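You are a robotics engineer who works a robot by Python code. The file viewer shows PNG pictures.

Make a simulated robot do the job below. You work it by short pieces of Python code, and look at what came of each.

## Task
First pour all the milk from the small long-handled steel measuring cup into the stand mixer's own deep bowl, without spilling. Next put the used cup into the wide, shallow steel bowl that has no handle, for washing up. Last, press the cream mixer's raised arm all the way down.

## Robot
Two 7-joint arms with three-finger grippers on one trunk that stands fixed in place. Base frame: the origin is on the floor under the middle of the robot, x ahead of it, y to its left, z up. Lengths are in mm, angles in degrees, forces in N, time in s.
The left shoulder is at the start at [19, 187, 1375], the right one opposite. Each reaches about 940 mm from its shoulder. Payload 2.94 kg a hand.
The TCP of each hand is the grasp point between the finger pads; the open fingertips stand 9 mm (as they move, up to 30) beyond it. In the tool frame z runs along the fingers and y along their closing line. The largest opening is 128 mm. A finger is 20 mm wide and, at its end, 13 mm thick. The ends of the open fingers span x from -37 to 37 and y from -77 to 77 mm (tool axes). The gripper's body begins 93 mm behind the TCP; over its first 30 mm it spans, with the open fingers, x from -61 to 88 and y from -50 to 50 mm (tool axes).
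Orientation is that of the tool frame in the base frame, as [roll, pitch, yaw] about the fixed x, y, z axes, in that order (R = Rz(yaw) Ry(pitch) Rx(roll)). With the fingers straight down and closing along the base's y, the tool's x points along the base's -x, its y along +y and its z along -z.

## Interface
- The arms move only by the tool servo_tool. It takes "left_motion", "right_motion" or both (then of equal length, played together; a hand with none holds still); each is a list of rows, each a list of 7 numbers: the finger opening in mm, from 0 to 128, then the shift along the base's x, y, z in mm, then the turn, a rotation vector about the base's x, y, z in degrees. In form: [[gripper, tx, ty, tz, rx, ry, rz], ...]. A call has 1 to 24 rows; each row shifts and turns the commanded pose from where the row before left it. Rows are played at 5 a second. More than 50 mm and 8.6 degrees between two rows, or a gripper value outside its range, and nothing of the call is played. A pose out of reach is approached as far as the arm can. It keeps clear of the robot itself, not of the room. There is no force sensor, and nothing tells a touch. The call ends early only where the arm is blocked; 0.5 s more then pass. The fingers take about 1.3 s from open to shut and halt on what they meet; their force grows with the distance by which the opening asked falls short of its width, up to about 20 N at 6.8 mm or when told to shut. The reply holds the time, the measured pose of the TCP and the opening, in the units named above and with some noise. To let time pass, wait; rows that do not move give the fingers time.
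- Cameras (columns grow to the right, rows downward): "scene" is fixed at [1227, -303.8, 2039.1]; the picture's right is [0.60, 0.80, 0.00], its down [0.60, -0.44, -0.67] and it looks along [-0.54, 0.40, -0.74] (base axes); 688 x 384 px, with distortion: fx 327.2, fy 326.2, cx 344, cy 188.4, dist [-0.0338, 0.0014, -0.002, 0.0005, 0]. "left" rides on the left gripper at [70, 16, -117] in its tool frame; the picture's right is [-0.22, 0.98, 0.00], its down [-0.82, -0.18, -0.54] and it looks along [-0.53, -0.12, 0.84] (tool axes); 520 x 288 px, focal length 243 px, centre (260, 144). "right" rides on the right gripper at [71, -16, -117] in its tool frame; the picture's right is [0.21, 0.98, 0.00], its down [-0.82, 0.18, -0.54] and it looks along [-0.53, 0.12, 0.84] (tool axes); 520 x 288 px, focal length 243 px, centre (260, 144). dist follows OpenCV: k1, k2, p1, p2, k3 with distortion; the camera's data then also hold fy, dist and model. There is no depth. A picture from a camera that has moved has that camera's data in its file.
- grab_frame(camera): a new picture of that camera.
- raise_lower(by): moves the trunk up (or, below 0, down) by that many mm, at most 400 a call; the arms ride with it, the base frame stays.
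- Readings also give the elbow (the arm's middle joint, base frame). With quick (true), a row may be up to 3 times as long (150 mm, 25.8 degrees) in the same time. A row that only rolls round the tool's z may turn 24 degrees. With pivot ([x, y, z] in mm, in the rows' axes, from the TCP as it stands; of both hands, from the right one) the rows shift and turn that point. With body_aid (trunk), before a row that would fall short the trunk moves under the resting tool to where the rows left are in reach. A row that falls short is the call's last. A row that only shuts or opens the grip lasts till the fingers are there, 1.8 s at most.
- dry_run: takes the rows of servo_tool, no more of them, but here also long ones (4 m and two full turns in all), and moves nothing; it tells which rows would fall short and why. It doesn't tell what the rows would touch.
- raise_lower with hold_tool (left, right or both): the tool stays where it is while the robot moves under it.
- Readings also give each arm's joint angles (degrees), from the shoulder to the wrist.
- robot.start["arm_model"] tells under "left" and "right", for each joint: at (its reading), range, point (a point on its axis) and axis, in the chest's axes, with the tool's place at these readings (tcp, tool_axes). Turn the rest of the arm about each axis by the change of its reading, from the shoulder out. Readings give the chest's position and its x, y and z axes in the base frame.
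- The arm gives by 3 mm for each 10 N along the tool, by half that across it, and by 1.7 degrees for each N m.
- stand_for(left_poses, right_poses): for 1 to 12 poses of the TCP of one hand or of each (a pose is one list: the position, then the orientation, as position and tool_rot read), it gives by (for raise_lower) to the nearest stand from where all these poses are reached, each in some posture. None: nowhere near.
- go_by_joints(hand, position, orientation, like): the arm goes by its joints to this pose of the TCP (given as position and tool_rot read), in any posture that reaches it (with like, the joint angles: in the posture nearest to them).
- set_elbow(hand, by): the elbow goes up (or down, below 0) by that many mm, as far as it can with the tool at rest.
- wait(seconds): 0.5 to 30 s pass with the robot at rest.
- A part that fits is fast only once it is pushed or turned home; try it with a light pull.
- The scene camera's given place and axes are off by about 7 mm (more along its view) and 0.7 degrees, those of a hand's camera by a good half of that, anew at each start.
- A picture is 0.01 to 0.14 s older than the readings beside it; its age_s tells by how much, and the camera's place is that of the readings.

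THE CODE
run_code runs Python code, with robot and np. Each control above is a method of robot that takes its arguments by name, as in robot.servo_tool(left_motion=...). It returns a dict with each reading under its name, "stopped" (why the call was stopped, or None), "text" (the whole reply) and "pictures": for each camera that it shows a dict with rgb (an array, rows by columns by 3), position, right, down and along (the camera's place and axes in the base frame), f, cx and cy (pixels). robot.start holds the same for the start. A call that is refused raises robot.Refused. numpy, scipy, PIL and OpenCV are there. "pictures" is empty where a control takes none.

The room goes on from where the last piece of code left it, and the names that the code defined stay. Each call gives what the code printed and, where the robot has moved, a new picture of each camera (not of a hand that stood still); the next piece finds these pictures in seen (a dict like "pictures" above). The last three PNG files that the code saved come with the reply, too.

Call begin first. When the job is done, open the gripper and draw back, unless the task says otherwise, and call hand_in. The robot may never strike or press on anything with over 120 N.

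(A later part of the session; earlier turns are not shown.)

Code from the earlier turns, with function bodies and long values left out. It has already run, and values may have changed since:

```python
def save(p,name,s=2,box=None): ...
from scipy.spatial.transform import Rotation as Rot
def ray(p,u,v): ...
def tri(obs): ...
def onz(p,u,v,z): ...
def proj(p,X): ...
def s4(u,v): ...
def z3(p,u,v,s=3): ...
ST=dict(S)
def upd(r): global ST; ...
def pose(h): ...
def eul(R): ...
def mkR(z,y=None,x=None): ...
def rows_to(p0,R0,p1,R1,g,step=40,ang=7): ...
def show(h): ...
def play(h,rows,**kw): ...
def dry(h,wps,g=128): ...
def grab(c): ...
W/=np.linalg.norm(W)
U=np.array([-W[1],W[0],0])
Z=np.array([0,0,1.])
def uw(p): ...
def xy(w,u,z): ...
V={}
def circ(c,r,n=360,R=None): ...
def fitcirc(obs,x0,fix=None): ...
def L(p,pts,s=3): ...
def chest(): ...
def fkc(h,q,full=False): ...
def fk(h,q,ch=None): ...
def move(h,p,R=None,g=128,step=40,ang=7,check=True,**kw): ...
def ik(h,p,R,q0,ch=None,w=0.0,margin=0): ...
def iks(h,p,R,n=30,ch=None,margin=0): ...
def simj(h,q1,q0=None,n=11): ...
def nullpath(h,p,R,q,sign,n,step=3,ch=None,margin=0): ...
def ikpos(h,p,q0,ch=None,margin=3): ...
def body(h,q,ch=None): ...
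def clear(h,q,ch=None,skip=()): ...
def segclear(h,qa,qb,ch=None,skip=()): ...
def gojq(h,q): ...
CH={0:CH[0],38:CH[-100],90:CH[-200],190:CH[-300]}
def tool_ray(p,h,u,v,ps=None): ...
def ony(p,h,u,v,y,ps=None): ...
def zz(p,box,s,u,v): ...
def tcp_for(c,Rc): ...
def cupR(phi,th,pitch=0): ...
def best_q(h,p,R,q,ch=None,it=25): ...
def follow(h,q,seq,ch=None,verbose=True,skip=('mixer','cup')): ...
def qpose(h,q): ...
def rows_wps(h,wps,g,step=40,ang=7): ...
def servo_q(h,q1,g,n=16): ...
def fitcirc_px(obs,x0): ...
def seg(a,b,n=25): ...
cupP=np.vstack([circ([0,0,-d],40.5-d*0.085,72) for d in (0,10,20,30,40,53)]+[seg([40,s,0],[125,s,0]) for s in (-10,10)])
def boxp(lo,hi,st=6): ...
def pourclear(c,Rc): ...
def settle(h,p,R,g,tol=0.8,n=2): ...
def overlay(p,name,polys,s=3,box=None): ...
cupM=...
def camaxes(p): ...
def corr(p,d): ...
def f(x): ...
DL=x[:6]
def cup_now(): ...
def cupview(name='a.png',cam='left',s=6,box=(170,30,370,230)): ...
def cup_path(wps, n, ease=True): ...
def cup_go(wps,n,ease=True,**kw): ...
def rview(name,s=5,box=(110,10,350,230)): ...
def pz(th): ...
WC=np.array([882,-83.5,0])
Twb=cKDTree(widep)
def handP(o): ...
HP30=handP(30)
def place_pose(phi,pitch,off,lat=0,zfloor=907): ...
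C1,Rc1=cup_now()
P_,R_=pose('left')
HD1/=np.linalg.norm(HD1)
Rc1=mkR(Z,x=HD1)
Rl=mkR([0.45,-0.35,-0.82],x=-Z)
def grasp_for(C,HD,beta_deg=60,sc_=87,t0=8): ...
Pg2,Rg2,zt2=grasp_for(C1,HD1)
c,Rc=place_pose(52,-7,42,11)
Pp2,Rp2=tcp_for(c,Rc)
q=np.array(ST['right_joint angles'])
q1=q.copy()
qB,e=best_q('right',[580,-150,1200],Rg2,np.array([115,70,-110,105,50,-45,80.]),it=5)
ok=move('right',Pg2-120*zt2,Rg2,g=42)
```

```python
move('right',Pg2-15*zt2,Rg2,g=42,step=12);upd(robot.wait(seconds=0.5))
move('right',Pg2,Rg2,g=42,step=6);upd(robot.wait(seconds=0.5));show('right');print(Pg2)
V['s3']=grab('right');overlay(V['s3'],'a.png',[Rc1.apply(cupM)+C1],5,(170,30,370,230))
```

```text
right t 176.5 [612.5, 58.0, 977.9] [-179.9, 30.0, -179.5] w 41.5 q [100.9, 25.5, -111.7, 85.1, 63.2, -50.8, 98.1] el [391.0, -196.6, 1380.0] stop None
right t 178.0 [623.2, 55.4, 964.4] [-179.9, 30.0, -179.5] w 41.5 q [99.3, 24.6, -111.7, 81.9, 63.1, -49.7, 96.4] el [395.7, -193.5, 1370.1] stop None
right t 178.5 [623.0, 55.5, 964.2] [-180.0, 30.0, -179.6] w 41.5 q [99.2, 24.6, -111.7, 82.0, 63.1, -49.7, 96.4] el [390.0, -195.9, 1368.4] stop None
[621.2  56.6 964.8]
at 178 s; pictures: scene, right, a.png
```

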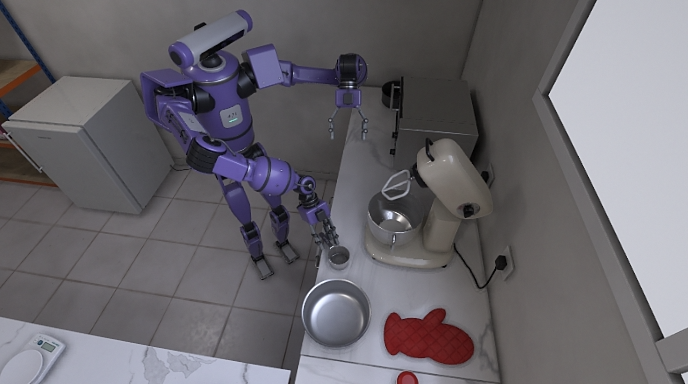

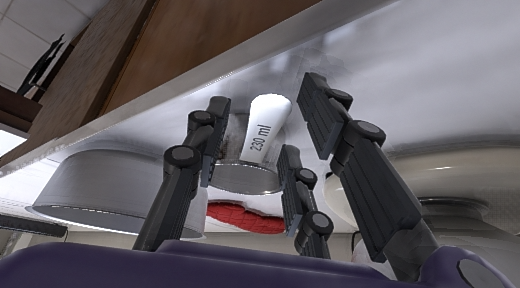

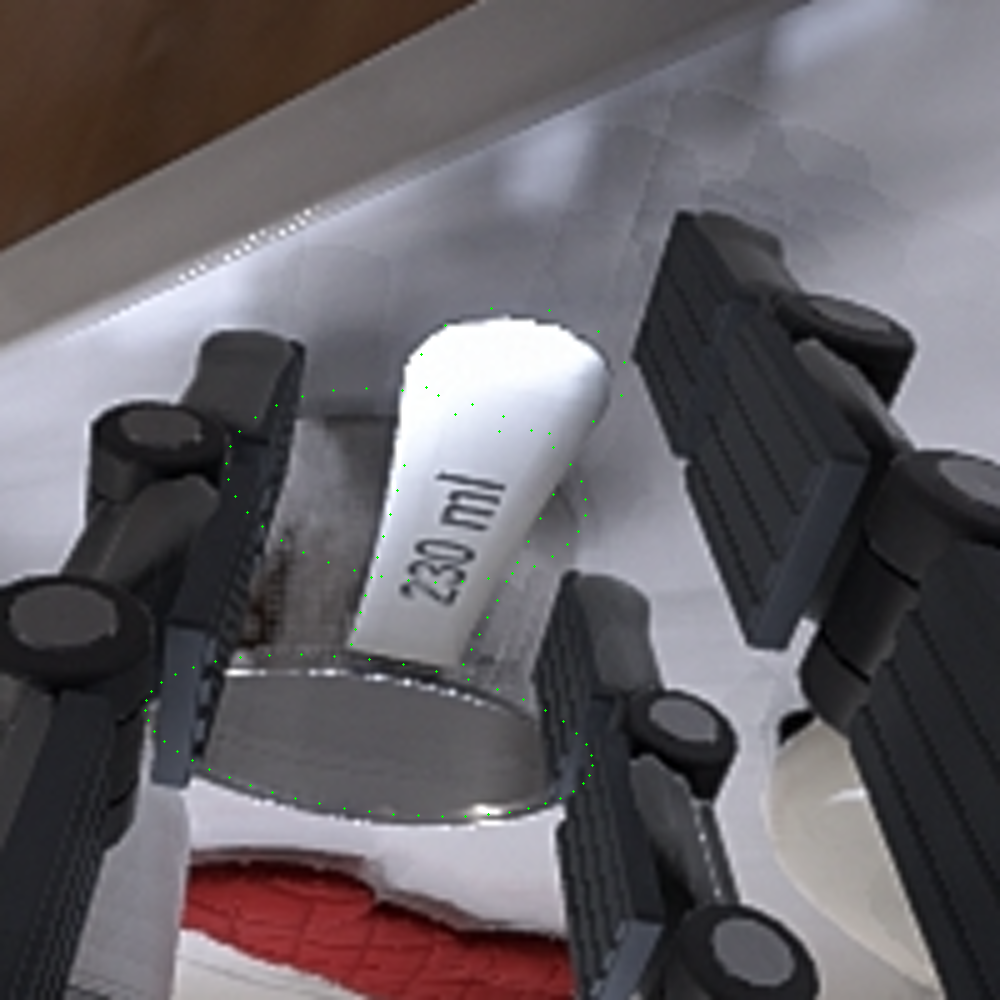

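```python
play('right',[[42,-1.2,0.3,0,0,0,0],[34,0,0,0,0,0,0],[28,0,0,0,0,0,0],[23,0,0,0,0,0,0],[19,0,0,0,0,0,0],[15,0,0,0,0,0,0],[10,0,0,0,0,0,0],[0,0,0,0,0,0,0]])
upd(robot.wait(seconds=0.6))
P_,R_=pose('right');CT_R=Rc1.inv()*R_;CT_p=Rc1.inv().apply(P_-C1);print(CT_p)
HAND='right'
def cup_now():
    P,R=pose(HAND);Rc=R*CT_R.inv();return P-Rc.apply(CT_p),Rc
cupview('a.png','right',5)
play('right',[[0,0,0,dz,0,0,0] for dz in (2,4,6,6,4,2)])
upd(robot.wait(seconds=0.6));cupview('b.png','right',5)
```

```text
right t 180.9 [622.4, 55.8, 964.7] [-180.0, 30.0, -179.6] w 18.4 q [99.3, 24.5, -111.7, 82.1, 63.1, -49.7, 96.5] el [390.0, -195.9, 1368.4] stop None
[89.8  0.9  6. ]
right t 183.1 [621.5, 57.0, 988.7] [-180.0, 30.0, -179.6] w 18.7 q [101.8, 26.1, -111.3, 84.4, 65.2, -50.6, 95.9] el [389.2, -197.6, 1389.5] stop None
at 184 s; pictures: scene, right, a.png, b.png
```

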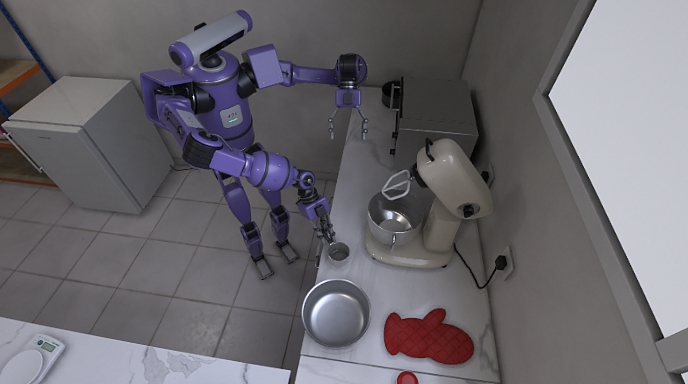

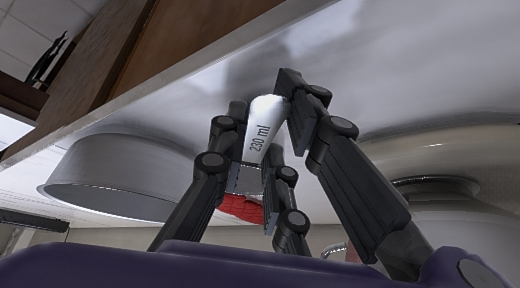

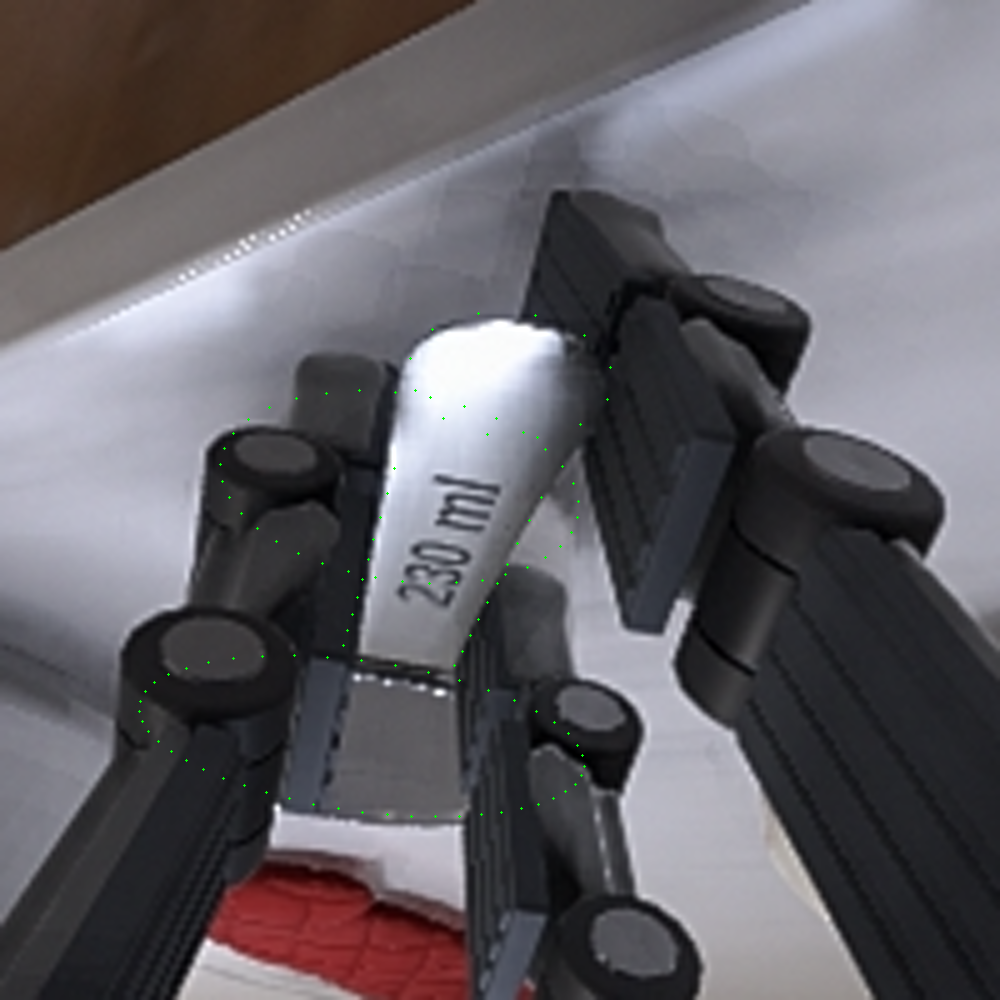

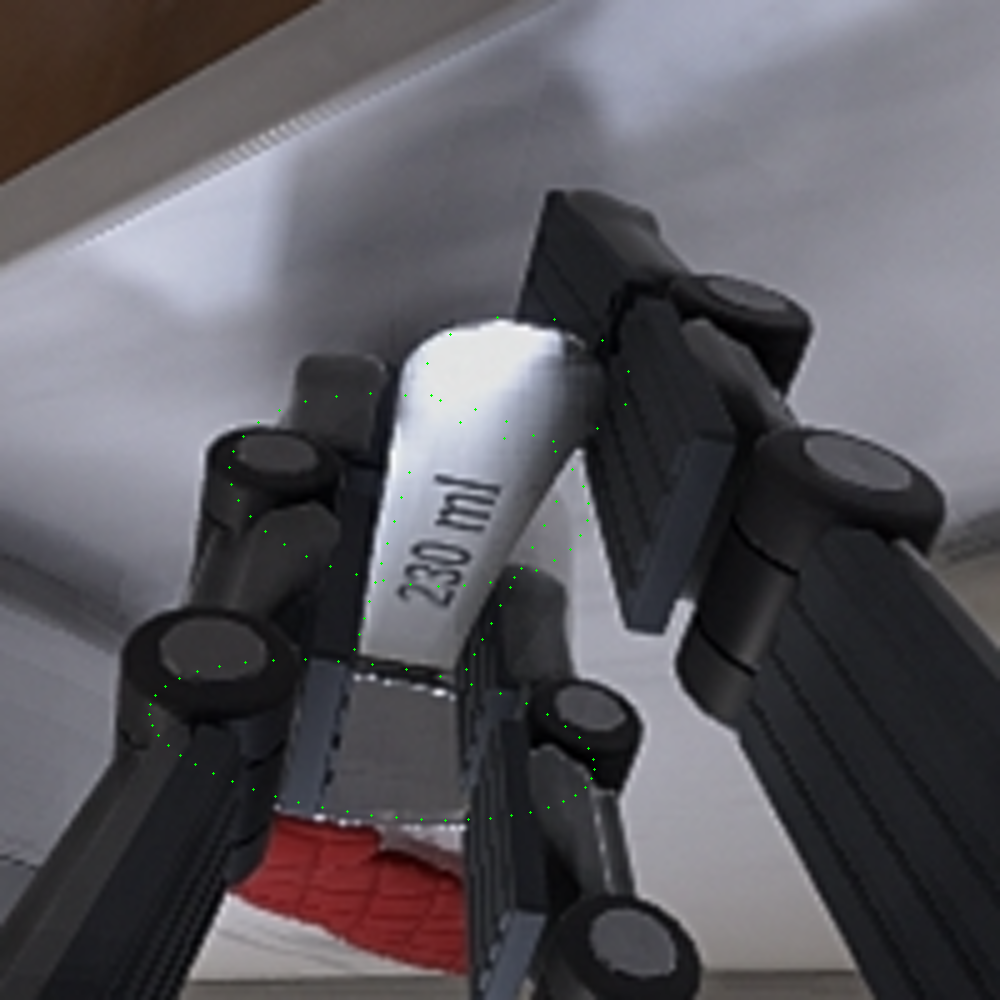

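```python
def cup_path(wps,n,ease=True):
    c0,R0=cup_now();pts=[(c0,R0)]+list(wps)
    Ls=[max(np.linalg.norm(b[0]-a[0]),4*np.degrees((b[1]*a[1].inv()).magnitude()),1e-3) for a,b in zip(pts,pts[1:])];cs=np.r_[0,np.cumsum(Ls)]
    out=[]
    for t in np.linspace(0,1,n+1)[1:]:
        s=(0.5-0.5*np.cos(np.pi*t) if ease else t)*cs[-1];i=min(np.searchsorted(cs,s,side='right')-1,len(Ls)-1);f=(s-cs[i])/Ls[i]
        a,b=pts[i],pts[i+1];out.append(tcp_for(a[0]+(b[0]-a[0])*f,Rot.from_rotvec((b[1]*a[1].inv()).as_rotvec()*f)*a[1]))
    return rows_wps(HAND,out,0,49.9,8.5)
def cup_go(wps,n,ease=True,**kw):
    rows=cup_path(wps,n,ease);assert len(rows)<=24,len(rows)
    t=robot.dry_run(**{HAND+'_motion':rows})['text']
    if 'every row' not in t and not kw: print('NOT MOVED',t);return False
    r=play(HAND,rows,**kw);c,Rc=cup_now();print('cup',c,'tilt %.1f'%np.degrees(np.arccos(Rc.apply(Z)[2])),'err',c-wps[-1][0])
    if np.linalg.norm(c-wps[-1][0])>7:print(r['text']);return False
    return True
ok=cup_go([(C1+Z*125,Rc1),(np.array([790,-80,1085.]),cupR(52,0))],16)
move('left',[470,290,1220],Rl,g=100)
if ok:
    for i in range(2):
        r=upd(robot.raise_lower(by=-100,hold_tool='both'));print(ST['trunk travel left (down, up)'],ST['chest position']);show('left');show('right')
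        if 'short' in r['text'] or r['stopped']:print(r['text']);break
```

```text
right t 187.2 [699.4, -94.0, 1089.6] [180.0, 30.1, -172.8] w 18.7 q [104.7, 47.1, -109.0, 83.2, 81.4, -43.3, 59.7] el [358.6, -318.5, 1437.4] stop None
cup [ 788.4  -82.1 1083.8] tilt 0.1 err [-1.6 -2.1 -1.2]
left t 188.1 [471.2, 292.3, 1220.2] [-179.9, 34.6, 142.2] w 100.4 q [26.2, 67.7, 9.4, 120.8, 84.8, -89.8, 0.9] el [130.2, 527.0, 1231.3] stop None
[-447.0, 100.0] [43.6, -0.0, 1241.5]
left t 190.3 [470.2, 291.3, 1220.7] [179.9, 35.1, 142.2] w 100.4 q [38.8, 80.1, 30.3, 124.2, 100.4, -97.3, 9.2] el [183.2, 543.1, 1185.4] stop None
right t 190.3 [700.6, -93.4, 1092.1] [-180.0, 30.4, -172.4] w 18.7 q [130.3, 63.3, -103.8, 99.9, 81.7, -55.9, 62.2] el [384.7, -367.9, 1381.3] stop None
[-347.0, 200.0] [64.4, -0.9, 1143.1]
left t 192.4 [470.1, 291.4, 1220.9] [180.0, 35.1, 142.2] w 100.4 q [51.6, 94.8, 34.2, 115.5, 113.0, -99.5, 11.1] el [203.7, 546.2, 1172.0] stop None
right t 192.4 [700.3, -93.2, 1091.3] [-180.0, 30.4, -172.4] w 18.7 q [145.0, 68.8, -98.2, 100.8, 89.2, -67.1, 57.0] el [381.4, -381.7, 1311.7] stop None
at 192 s; pictures: scene, right, left
```

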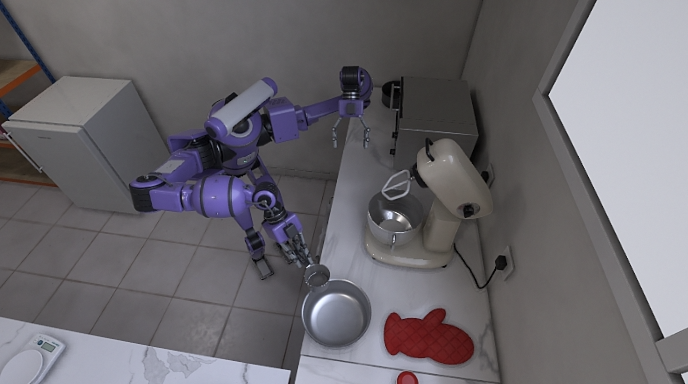

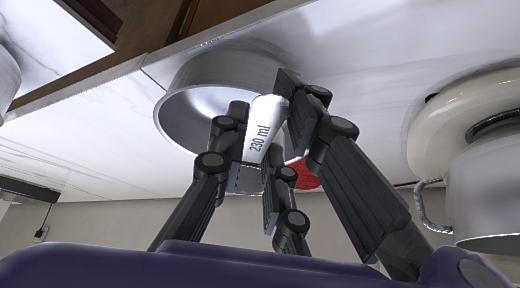

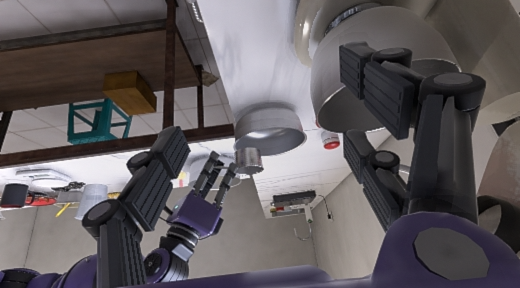

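```python
cF,RF=place_pose(52,-7,42,11)
cA=cF+Z*110;RA=cupR(52,0,0)
cB=cF+Z*50;cC=cF+Z*25
HP18=handP(19)
def wclear(c,Rc,HPx=HP18):
    P,R=tcp_for(c,Rc);return 'hand %.0f cup %.0f'%(Twb.query(R.apply(HPx)+P)[0].min(),Twb.query(Rc.apply(cupP)+c)[0].min())
for t in np.linspace(0,1,5):print(wclear(cA+(cB-cA)*t,cupR(52,0,-7*t)))
for dz in (40,25,10,0):print(dz,wclear(cF+Z*dz,RF),wclear(cF+Z*dz,RF,HP30))
r=dry('right',[tcp_for(cA,RA),tcp_for(cB,RF),tcp_for(cF,RF)],g=0)
if 'every' in r['text']:
    ok=cup_go([(cA,RA)],10)
    upd(robot.wait(seconds=0.5))
    ok=ok and cup_go([(cB,RF),(cC,RF)],12)
    upd(robot.wait(seconds=0.5));print(cup_now()[0],cC)
    c,Rc=cup_now()
    overlay(grab('left'),'a.png',[Rc.apply(cupM)+c,circ(WC+Z*994,110,90)],8,(180,80,330,210))
    overlay(grab('right'),'b.png',[circ(WC+Z*994,110,180),circ(WC+Z*994,102.5,180)],3)
    overlay(grab('scene'),'c.png',[],8,(270,230,390,360))
```

```text
hand 60 cup 32
hand 52 cup 22
hand 45 cup 20
hand 39 cup 18
hand 32 cup 16
40 hand 27 cup 14 hand 26 cup 14
25 hand 22 cup 12 hand 20 cup 12
10 hand 16 cup 10 hand 15 cup 10
0 hand 11 cup 9 hand 9 cup 9
every row is in reach
right t 194.8 [844.3, -100.5, 1078.9] [179.9, 30.0, -172.3] w 18.7 q [137.4, 52.8, -95.5, 62.7, 96.0, -65.0, 33.1] el [445.9, -298.7, 1268.4] stop None
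cup [ 933.2  -87.7 1072.9] tilt 0.1 err [ 1.7  0.3 -1.1]
right t 197.9 [844.7, -101.5, 1006.6] [-179.9, 23.1, -172.2] w 18.7 q [132.3, 48.8, -96.5, 57.3, 99.1, -66.0, 29.6] el [455.5, -282.5, 1235.2] stop None
cup [932.2 -88.9 989.9] tilt 6.9 err [ 0.7 -0.9  0.9]
[932.1 -88.7 990.1] [931.5 -88.  989. ]
at 198 s; pictures: scene, right, a.png, b.png, c.png
```

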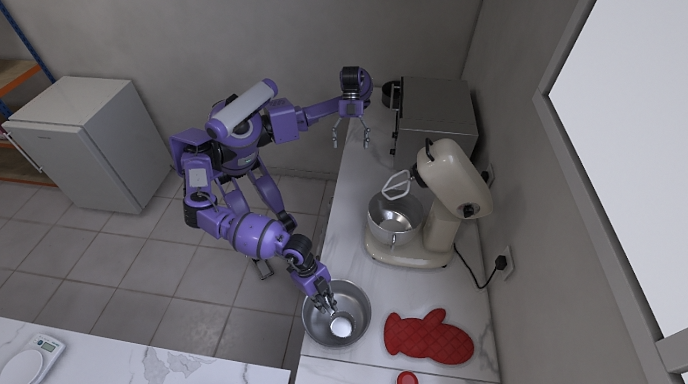

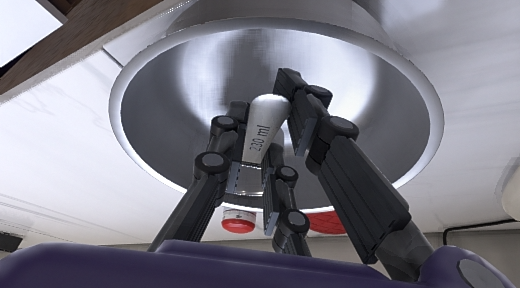

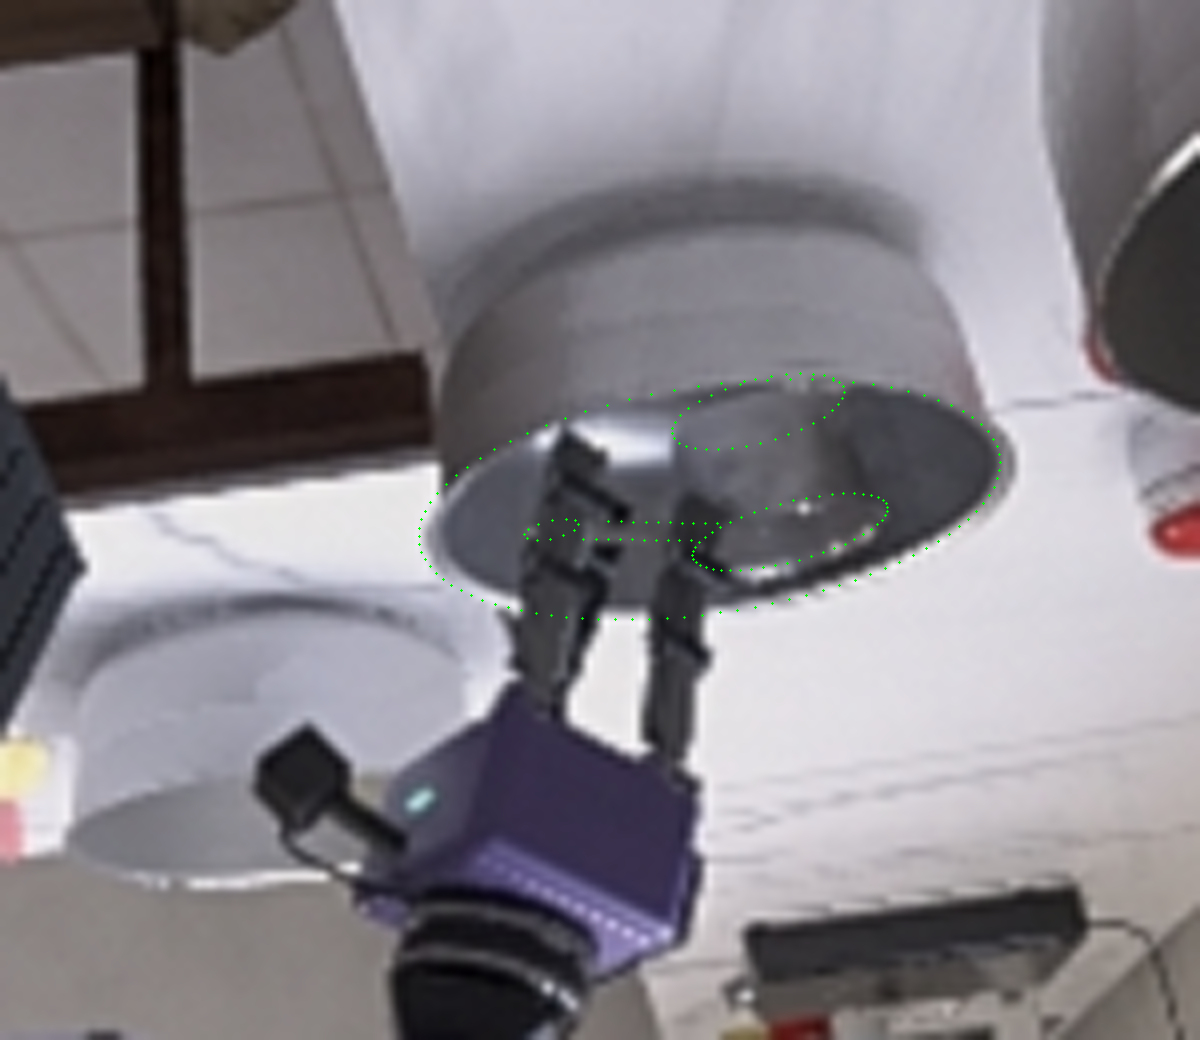

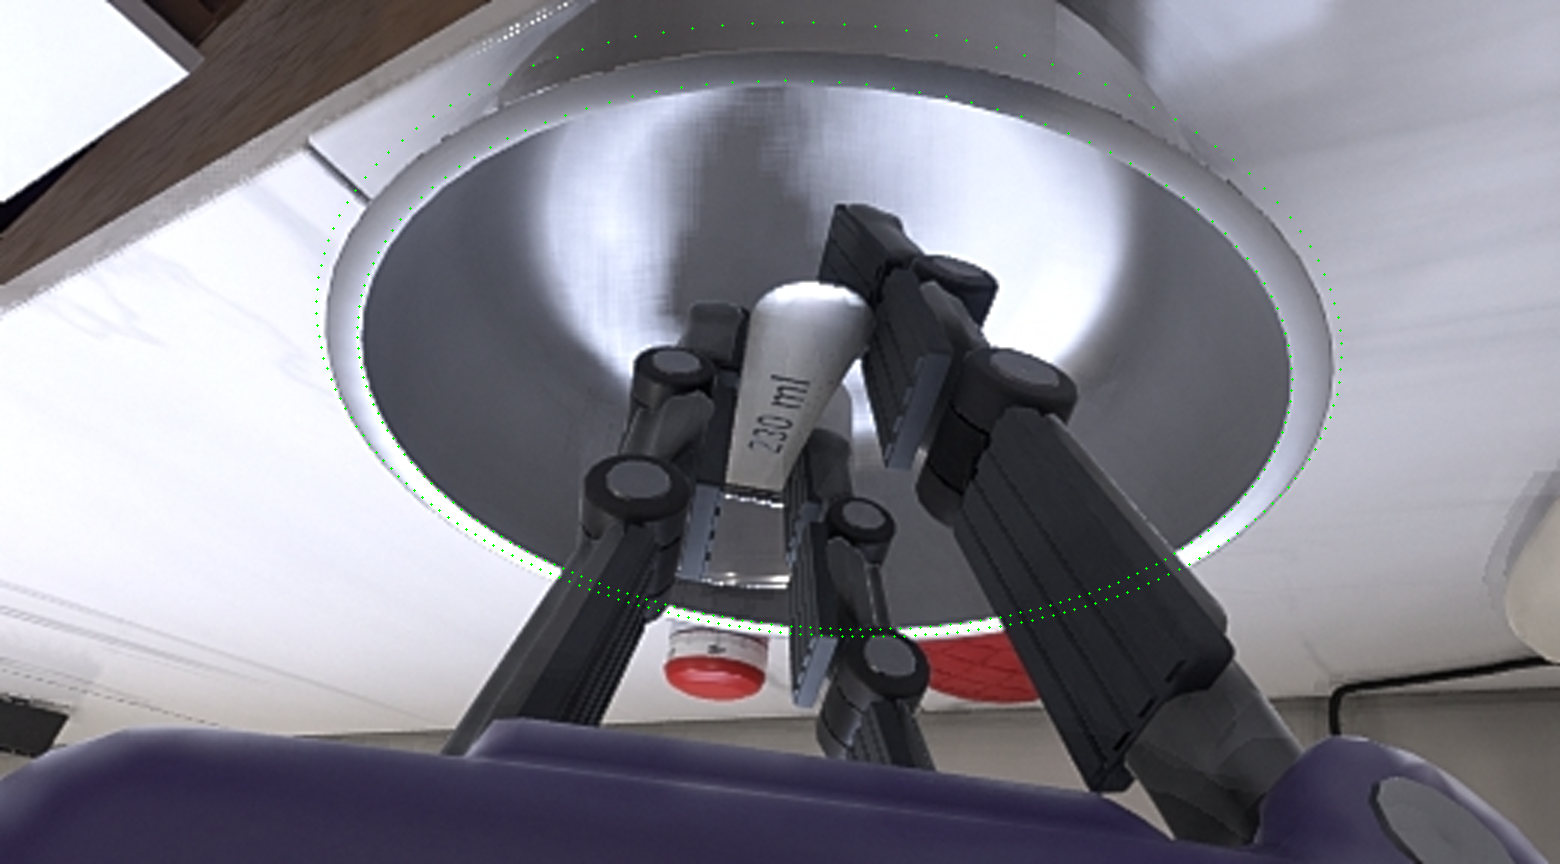

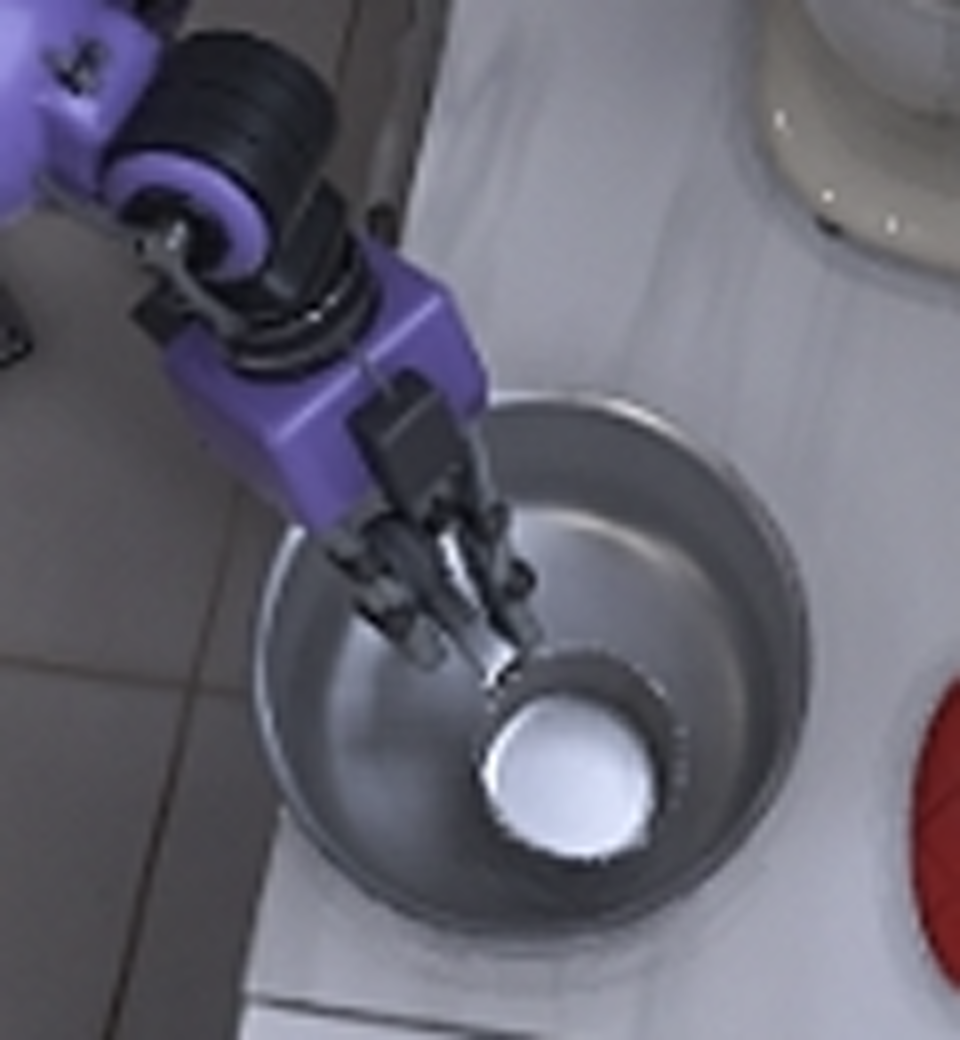

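```python
pa=grab('right')
play('right',[[0,0,0,dz,0,0,0] for dz in (-3,-5,-5,-4,-3,-2)])
upd(robot.wait(seconds=0.5));print(cup_now()[0],cF)
pb=grab('right')
play('right',[[0,0,0,dz,0,0,0] for dz in (-1.5,-1.5)])
upd(robot.wait(seconds=0.5));print(cup_now()[0],cF,wclear(*cup_now()))
pc=grab('right')
save(np.hstack([p['rgb'][80:220,220:320] for p in (pa,pb,pc)]),'a.png',5)
overlay(pc,'b.png',[circ(WC+Z*994,102.5,180)],3)
```

```text
right t 200.1 [840.7, -100.8, 984.5] [-179.9, 23.1, -172.2] w 18.7 q [130.7, 48.9, -96.5, 58.6, 97.9, -64.3, 30.8] el [460.9, -283.1, 1228.8] stop None
[928.4 -88.2 967.4] [931.5 -88.  964. ]
right t 201.1 [842.3, -99.8, 982.4] [-179.9, 23.1, -172.2] w 18.7 q [130.4, 48.9, -96.5, 58.7, 97.7, -64.0, 31.0] el [459.6, -283.0, 1225.8] stop None
[929.7 -87.2 965.7] [931.5 -88.  964. ] hand 9 cup 11
at 202 s; pictures: scene, right, a.png, b.png
```

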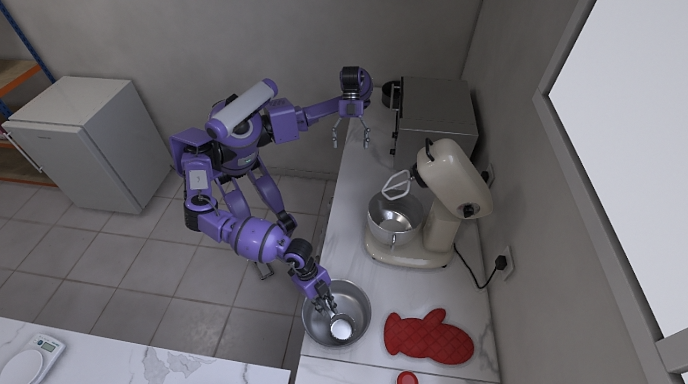

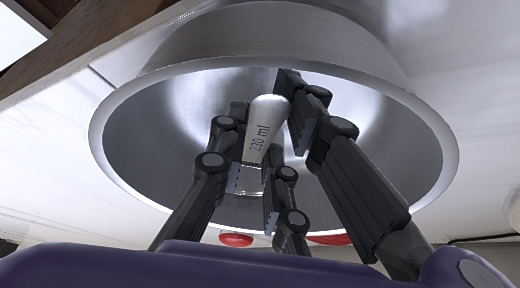

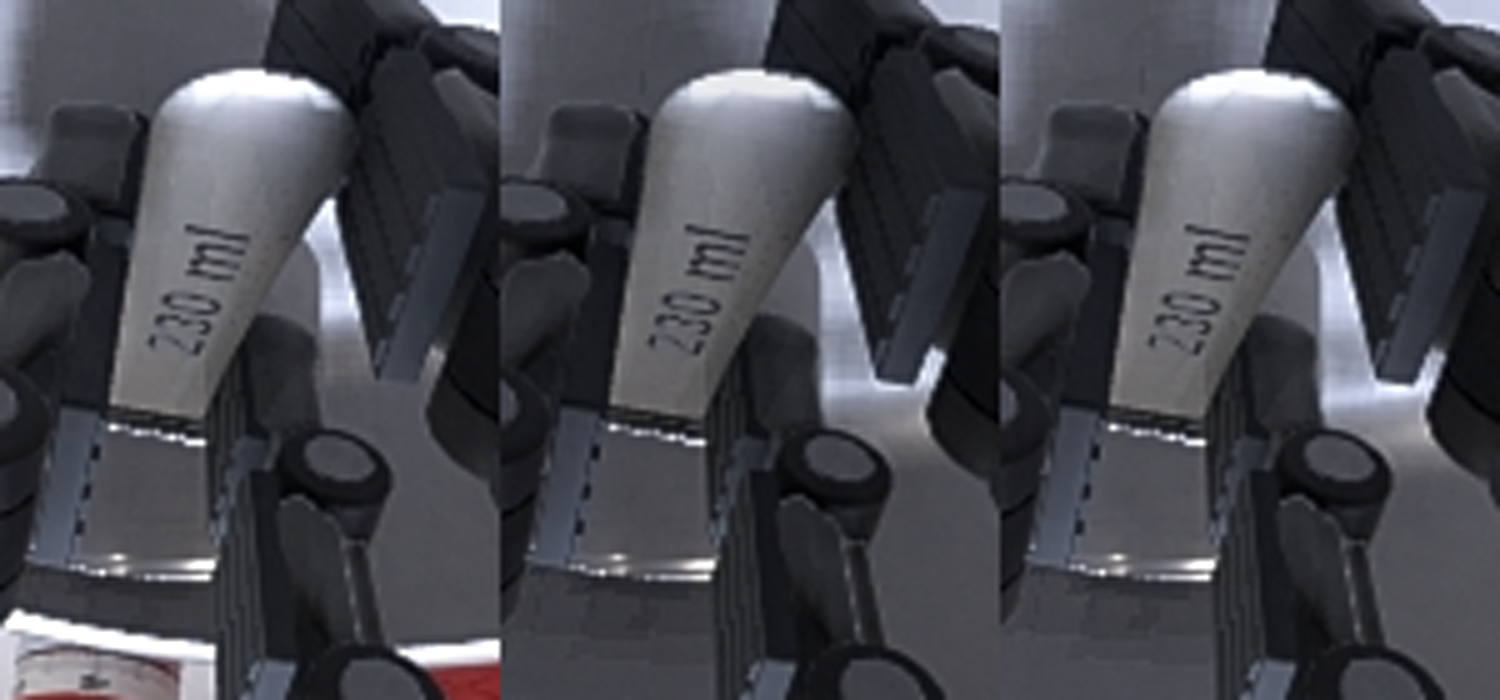

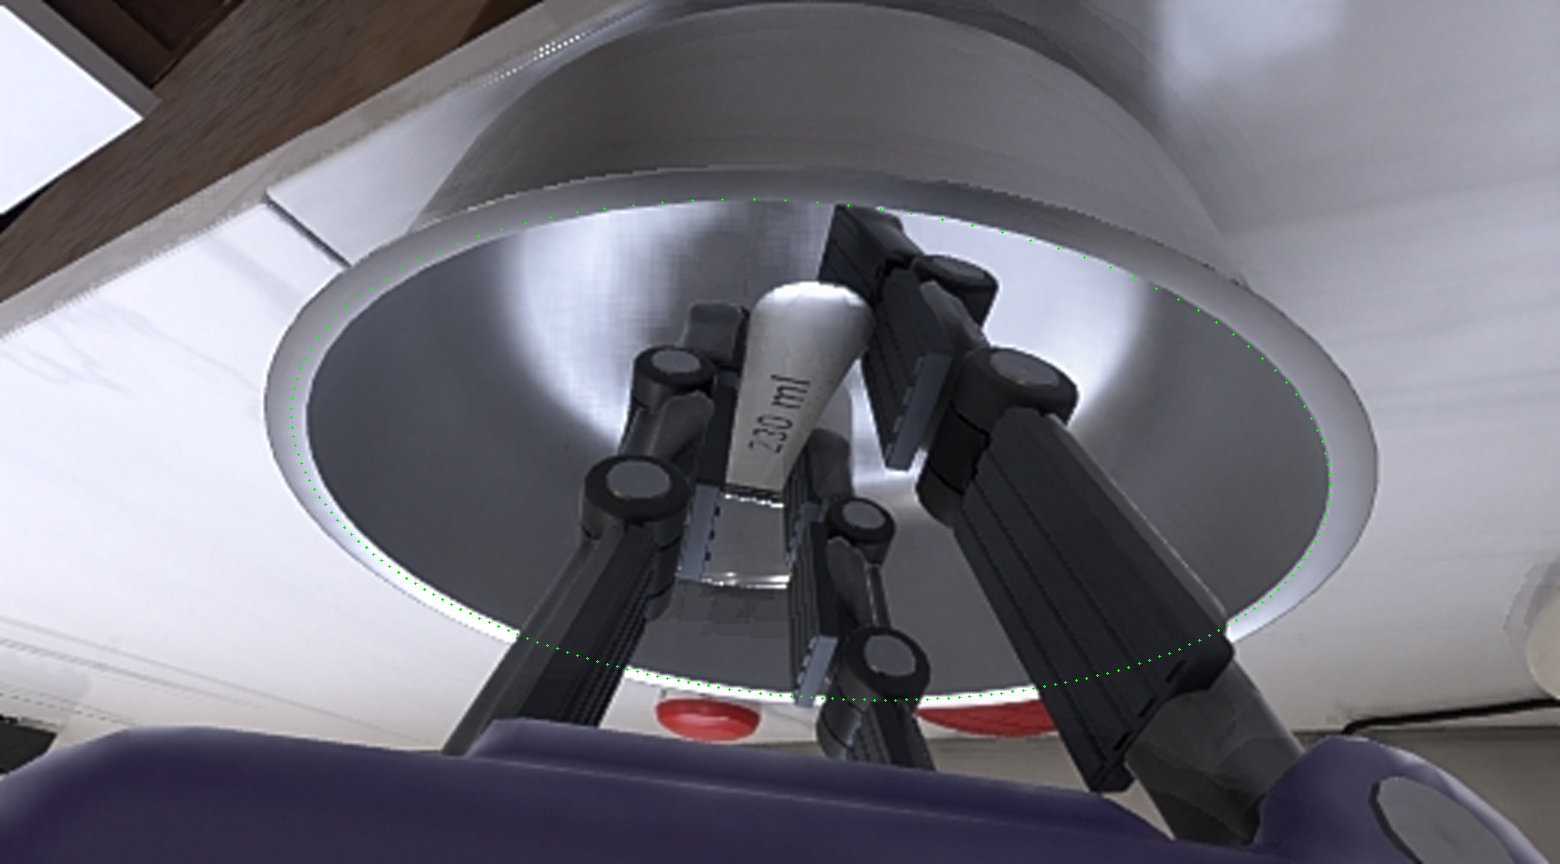

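```python
cG,RG=place_pose(52,-5.5,42,11,907);print(wclear(cG,RG),wclear(cG,RG,HP30))
cup_go([(cG,RG)],4);upd(robot.wait(seconds=0.5));print(cup_now()[0],cG,wclear(*cup_now()))
play('right',[[g,0,0,0,0,0,0] for g in (13,16,19,22,28)])
upd(robot.wait(seconds=1.0))
overlay(grab('right'),'a.png',[circ(WC+Z*994,102.5,180)],3)
```

```text
hand 7 cup 9 hand 6 cup 9
right t 202.9 [841.5, -101.8, 978.7] [179.8, 24.8, -172.3] w 18.7 q [130.1, 50.0, -96.7, 61.0, 96.2, -62.0, 32.7] el [459.0, -292.4, 1223.4] stop None
cup [929.5 -89.1 964.6] tilt 5.2 err [-0.7 -0.8  1.4]
[929.5 -89.  964.5] [930.1 -88.2 963.2] hand 7 cup 10
right t 205.1 [841.0, -102.1, 976.8] [179.8, 24.1, -172.3] w 27.6 q [129.9, 49.7, -96.6, 60.5, 96.4, -62.3, 32.4] el [455.3, -292.2, 1220.5] stop None
at 206 s; pictures: scene, right, a.png
```

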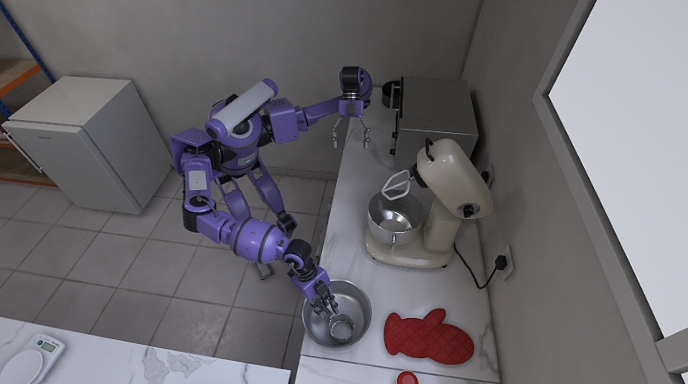

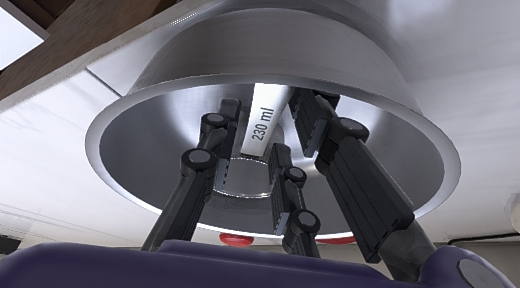

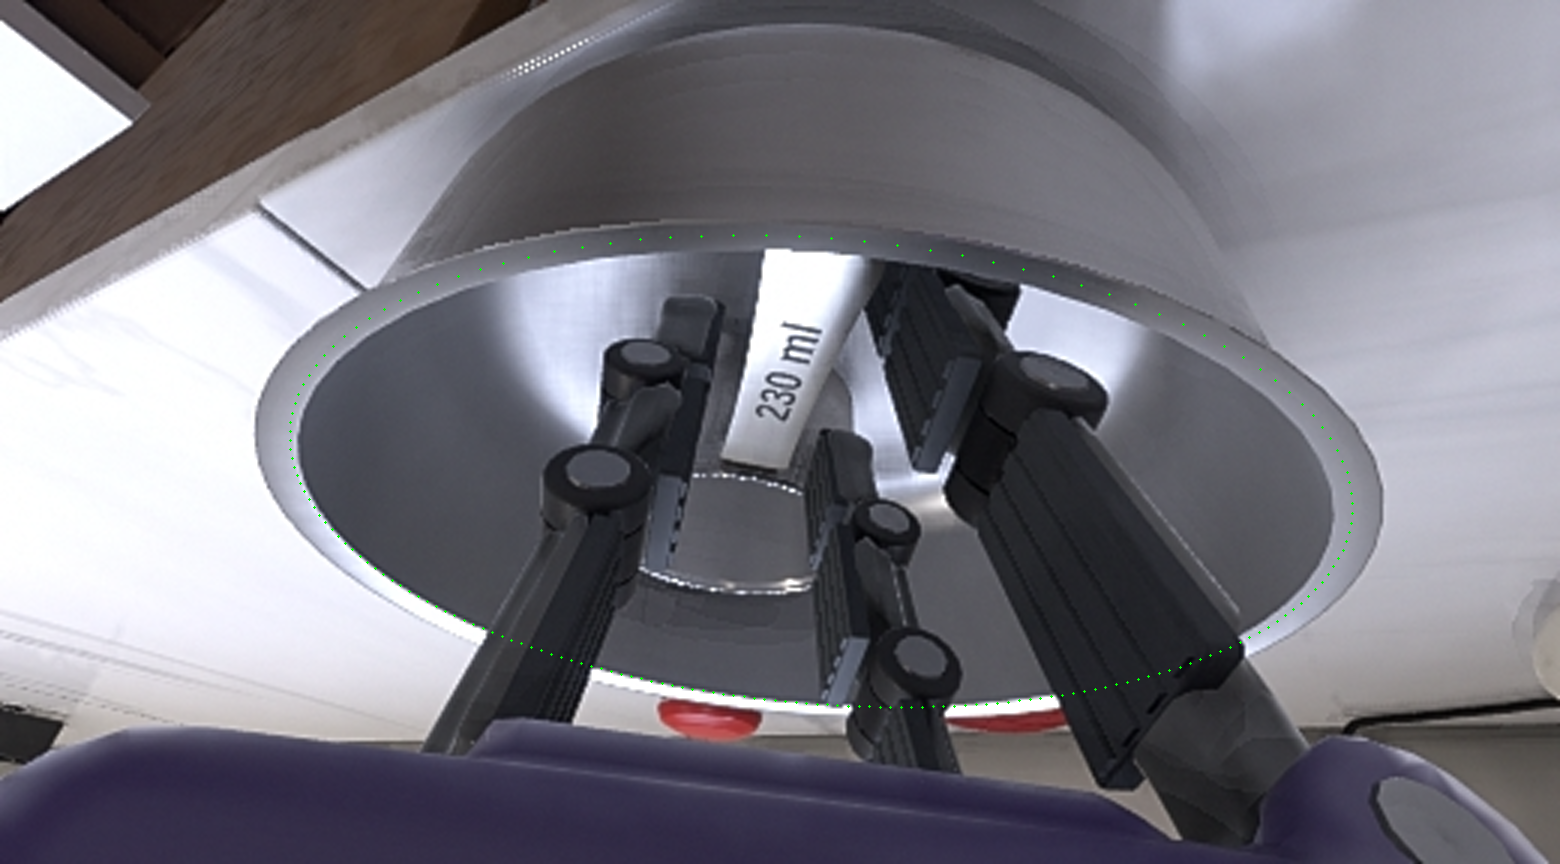

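```python
play('right',[[28,-0.5,0,dz,0,0,0] for dz in (5,10,15,20,25,25)])
move('right',[720,-130,1150],Rg2,g=100)
upd(robot.wait(seconds=0.5))
save(grab('scene'),'a.png',8,(280,250,400,370));save(grab('right'),'b.png',3)
```

```text
right t 207.8 [839.7, -103.3, 1075.9] [179.8, 24.1, -172.2] w 27.6 q [136.3, 49.5, -93.5, 55.4, 99.5, -71.5, 27.7] el [450.6, -281.2, 1263.2] stop None
right t 209.0 [719.9, -127.5, 1152.3] [-180.0, 30.3, -179.9] w 100.1 q [149.5, 68.5, -97.2, 92.1, 93.2, -74.6, 55.1] el [374.5, -376.0, 1328.0] stop None
at 209 s; pictures: scene, right, a.png, b.png
```

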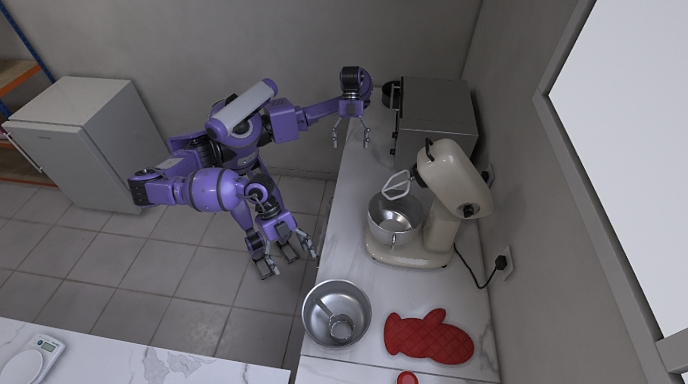

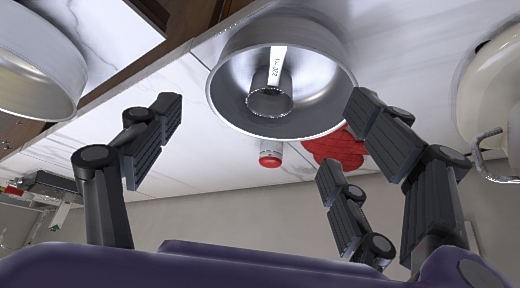

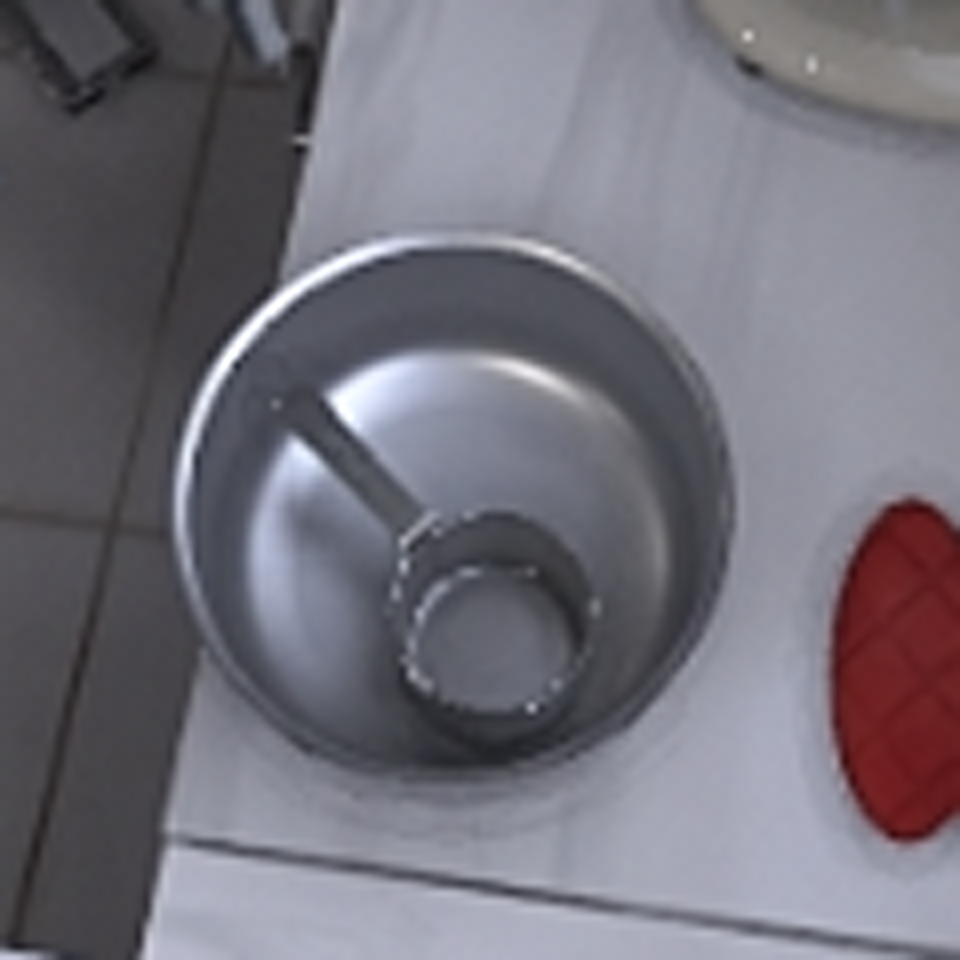

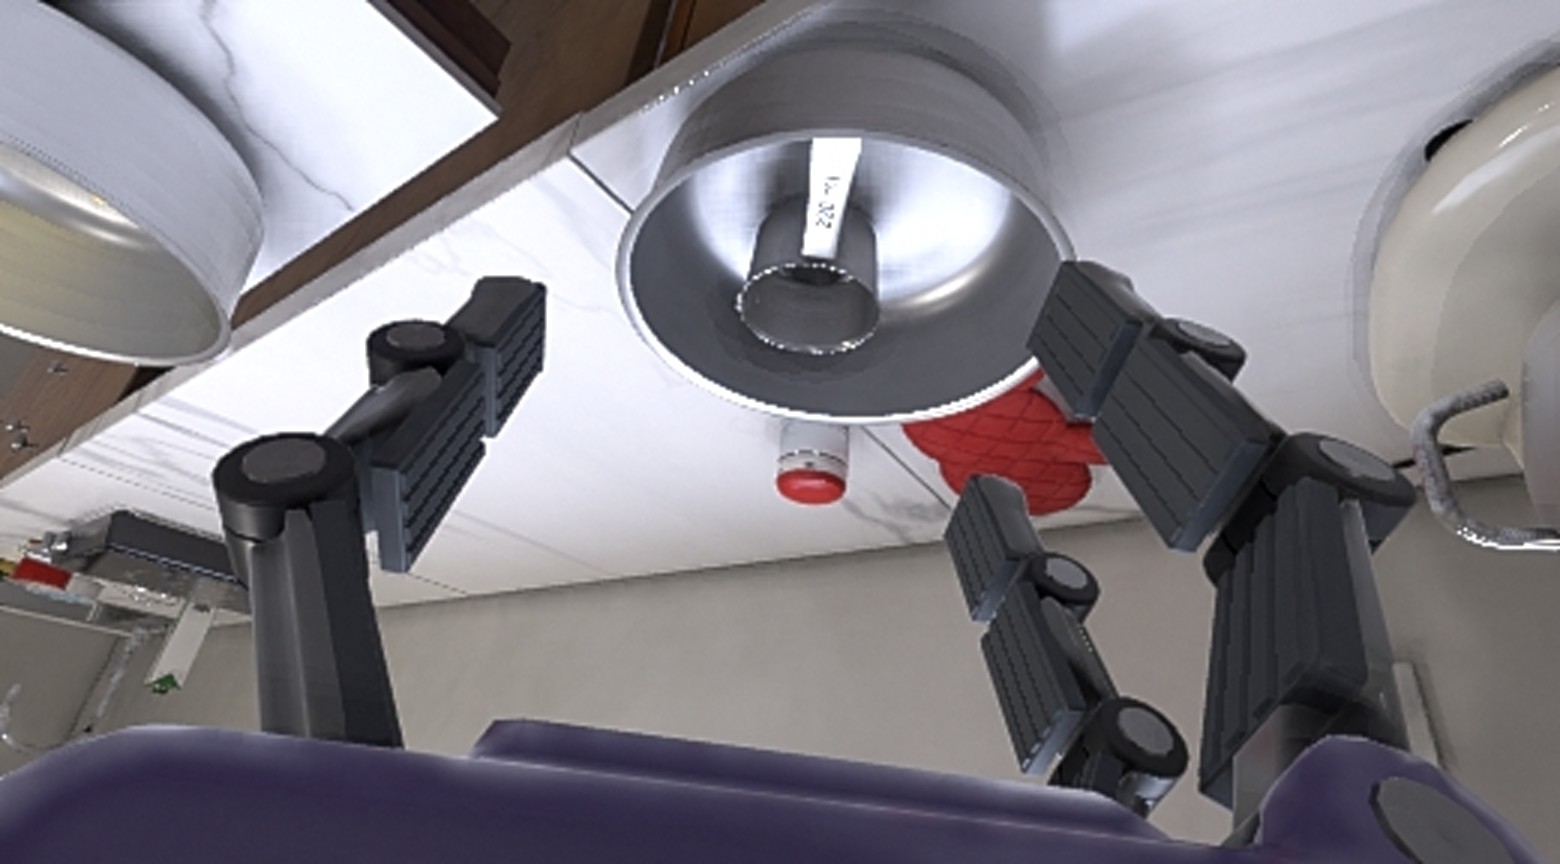

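```python
move('right',[660,-170,1200],Rg2,g=128)
r=upd(robot.raise_lower(by=200,hold_tool='both'));print(ST['trunk travel left (down, up)']);show('left');show('right')
Rrv=mkR((W*0.75+U*0.55)-0.62*Z,x=-Z)
move('right',xy(400,-600,1230),Rrv,g=128)
upd(robot.wait(seconds=0.5));V['t1']=grab('right');save(V['t1'],'a.png',3)
Rlv=mkR((W*0.65-U*0.75)-0.6*Z,x=-Z)
move('left',xy(590,-130,1290),Rlv,g=128)
upd(robot.wait(seconds=0.5));V['t2']=grab('left');save(V['t2'],'b.png',3)
```

```text
right t 210.6 [658.4, -169.2, 1200.4] [180.0, 30.1, 179.8] w 128.0 q [152.5, 78.2, -91.5, 100.9, 95.2, -82.9, 54.8] el [330.0, -424.3, 1327.8] stop None
[-547.0, 0.0]
left t 214.3 [471.1, 292.3, 1218.8] [-179.9, 34.9, 142.3] w 100.4 q [26.2, 66.8, 10.0, 120.9, 84.2, -90.5, 0.8] el [129.5, 525.0, 1220.6] stop None
right t 214.3 [659.4, -168.5, 1196.8] [-180.0, 30.0, 180.0] w 128.0 q [113.3, 62.5, -106.7, 95.6, 85.3, -53.6, 60.8] el [304.1, -386.9, 1502.4] stop None
right t 217.6 [709.1, -134.8, 1232.0] [-180.0, 56.7, -98.5] w 128.0 q [83.7, 51.0, -64.2, 46.0, 140.7, -74.6, -76.5] el [345.8, -371.4, 1349.5] stop None
left t 219.7 [504.9, 330.5, 1291.5] [-179.9, 58.9, 176.8] w 128.1 q [21.4, 62.8, 16.7, 133.7, 52.3, -83.5, 33.8] el [116.0, 519.7, 1193.4] stop None
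at 220 s; pictures: scene, right, left, a.png, b.png
```

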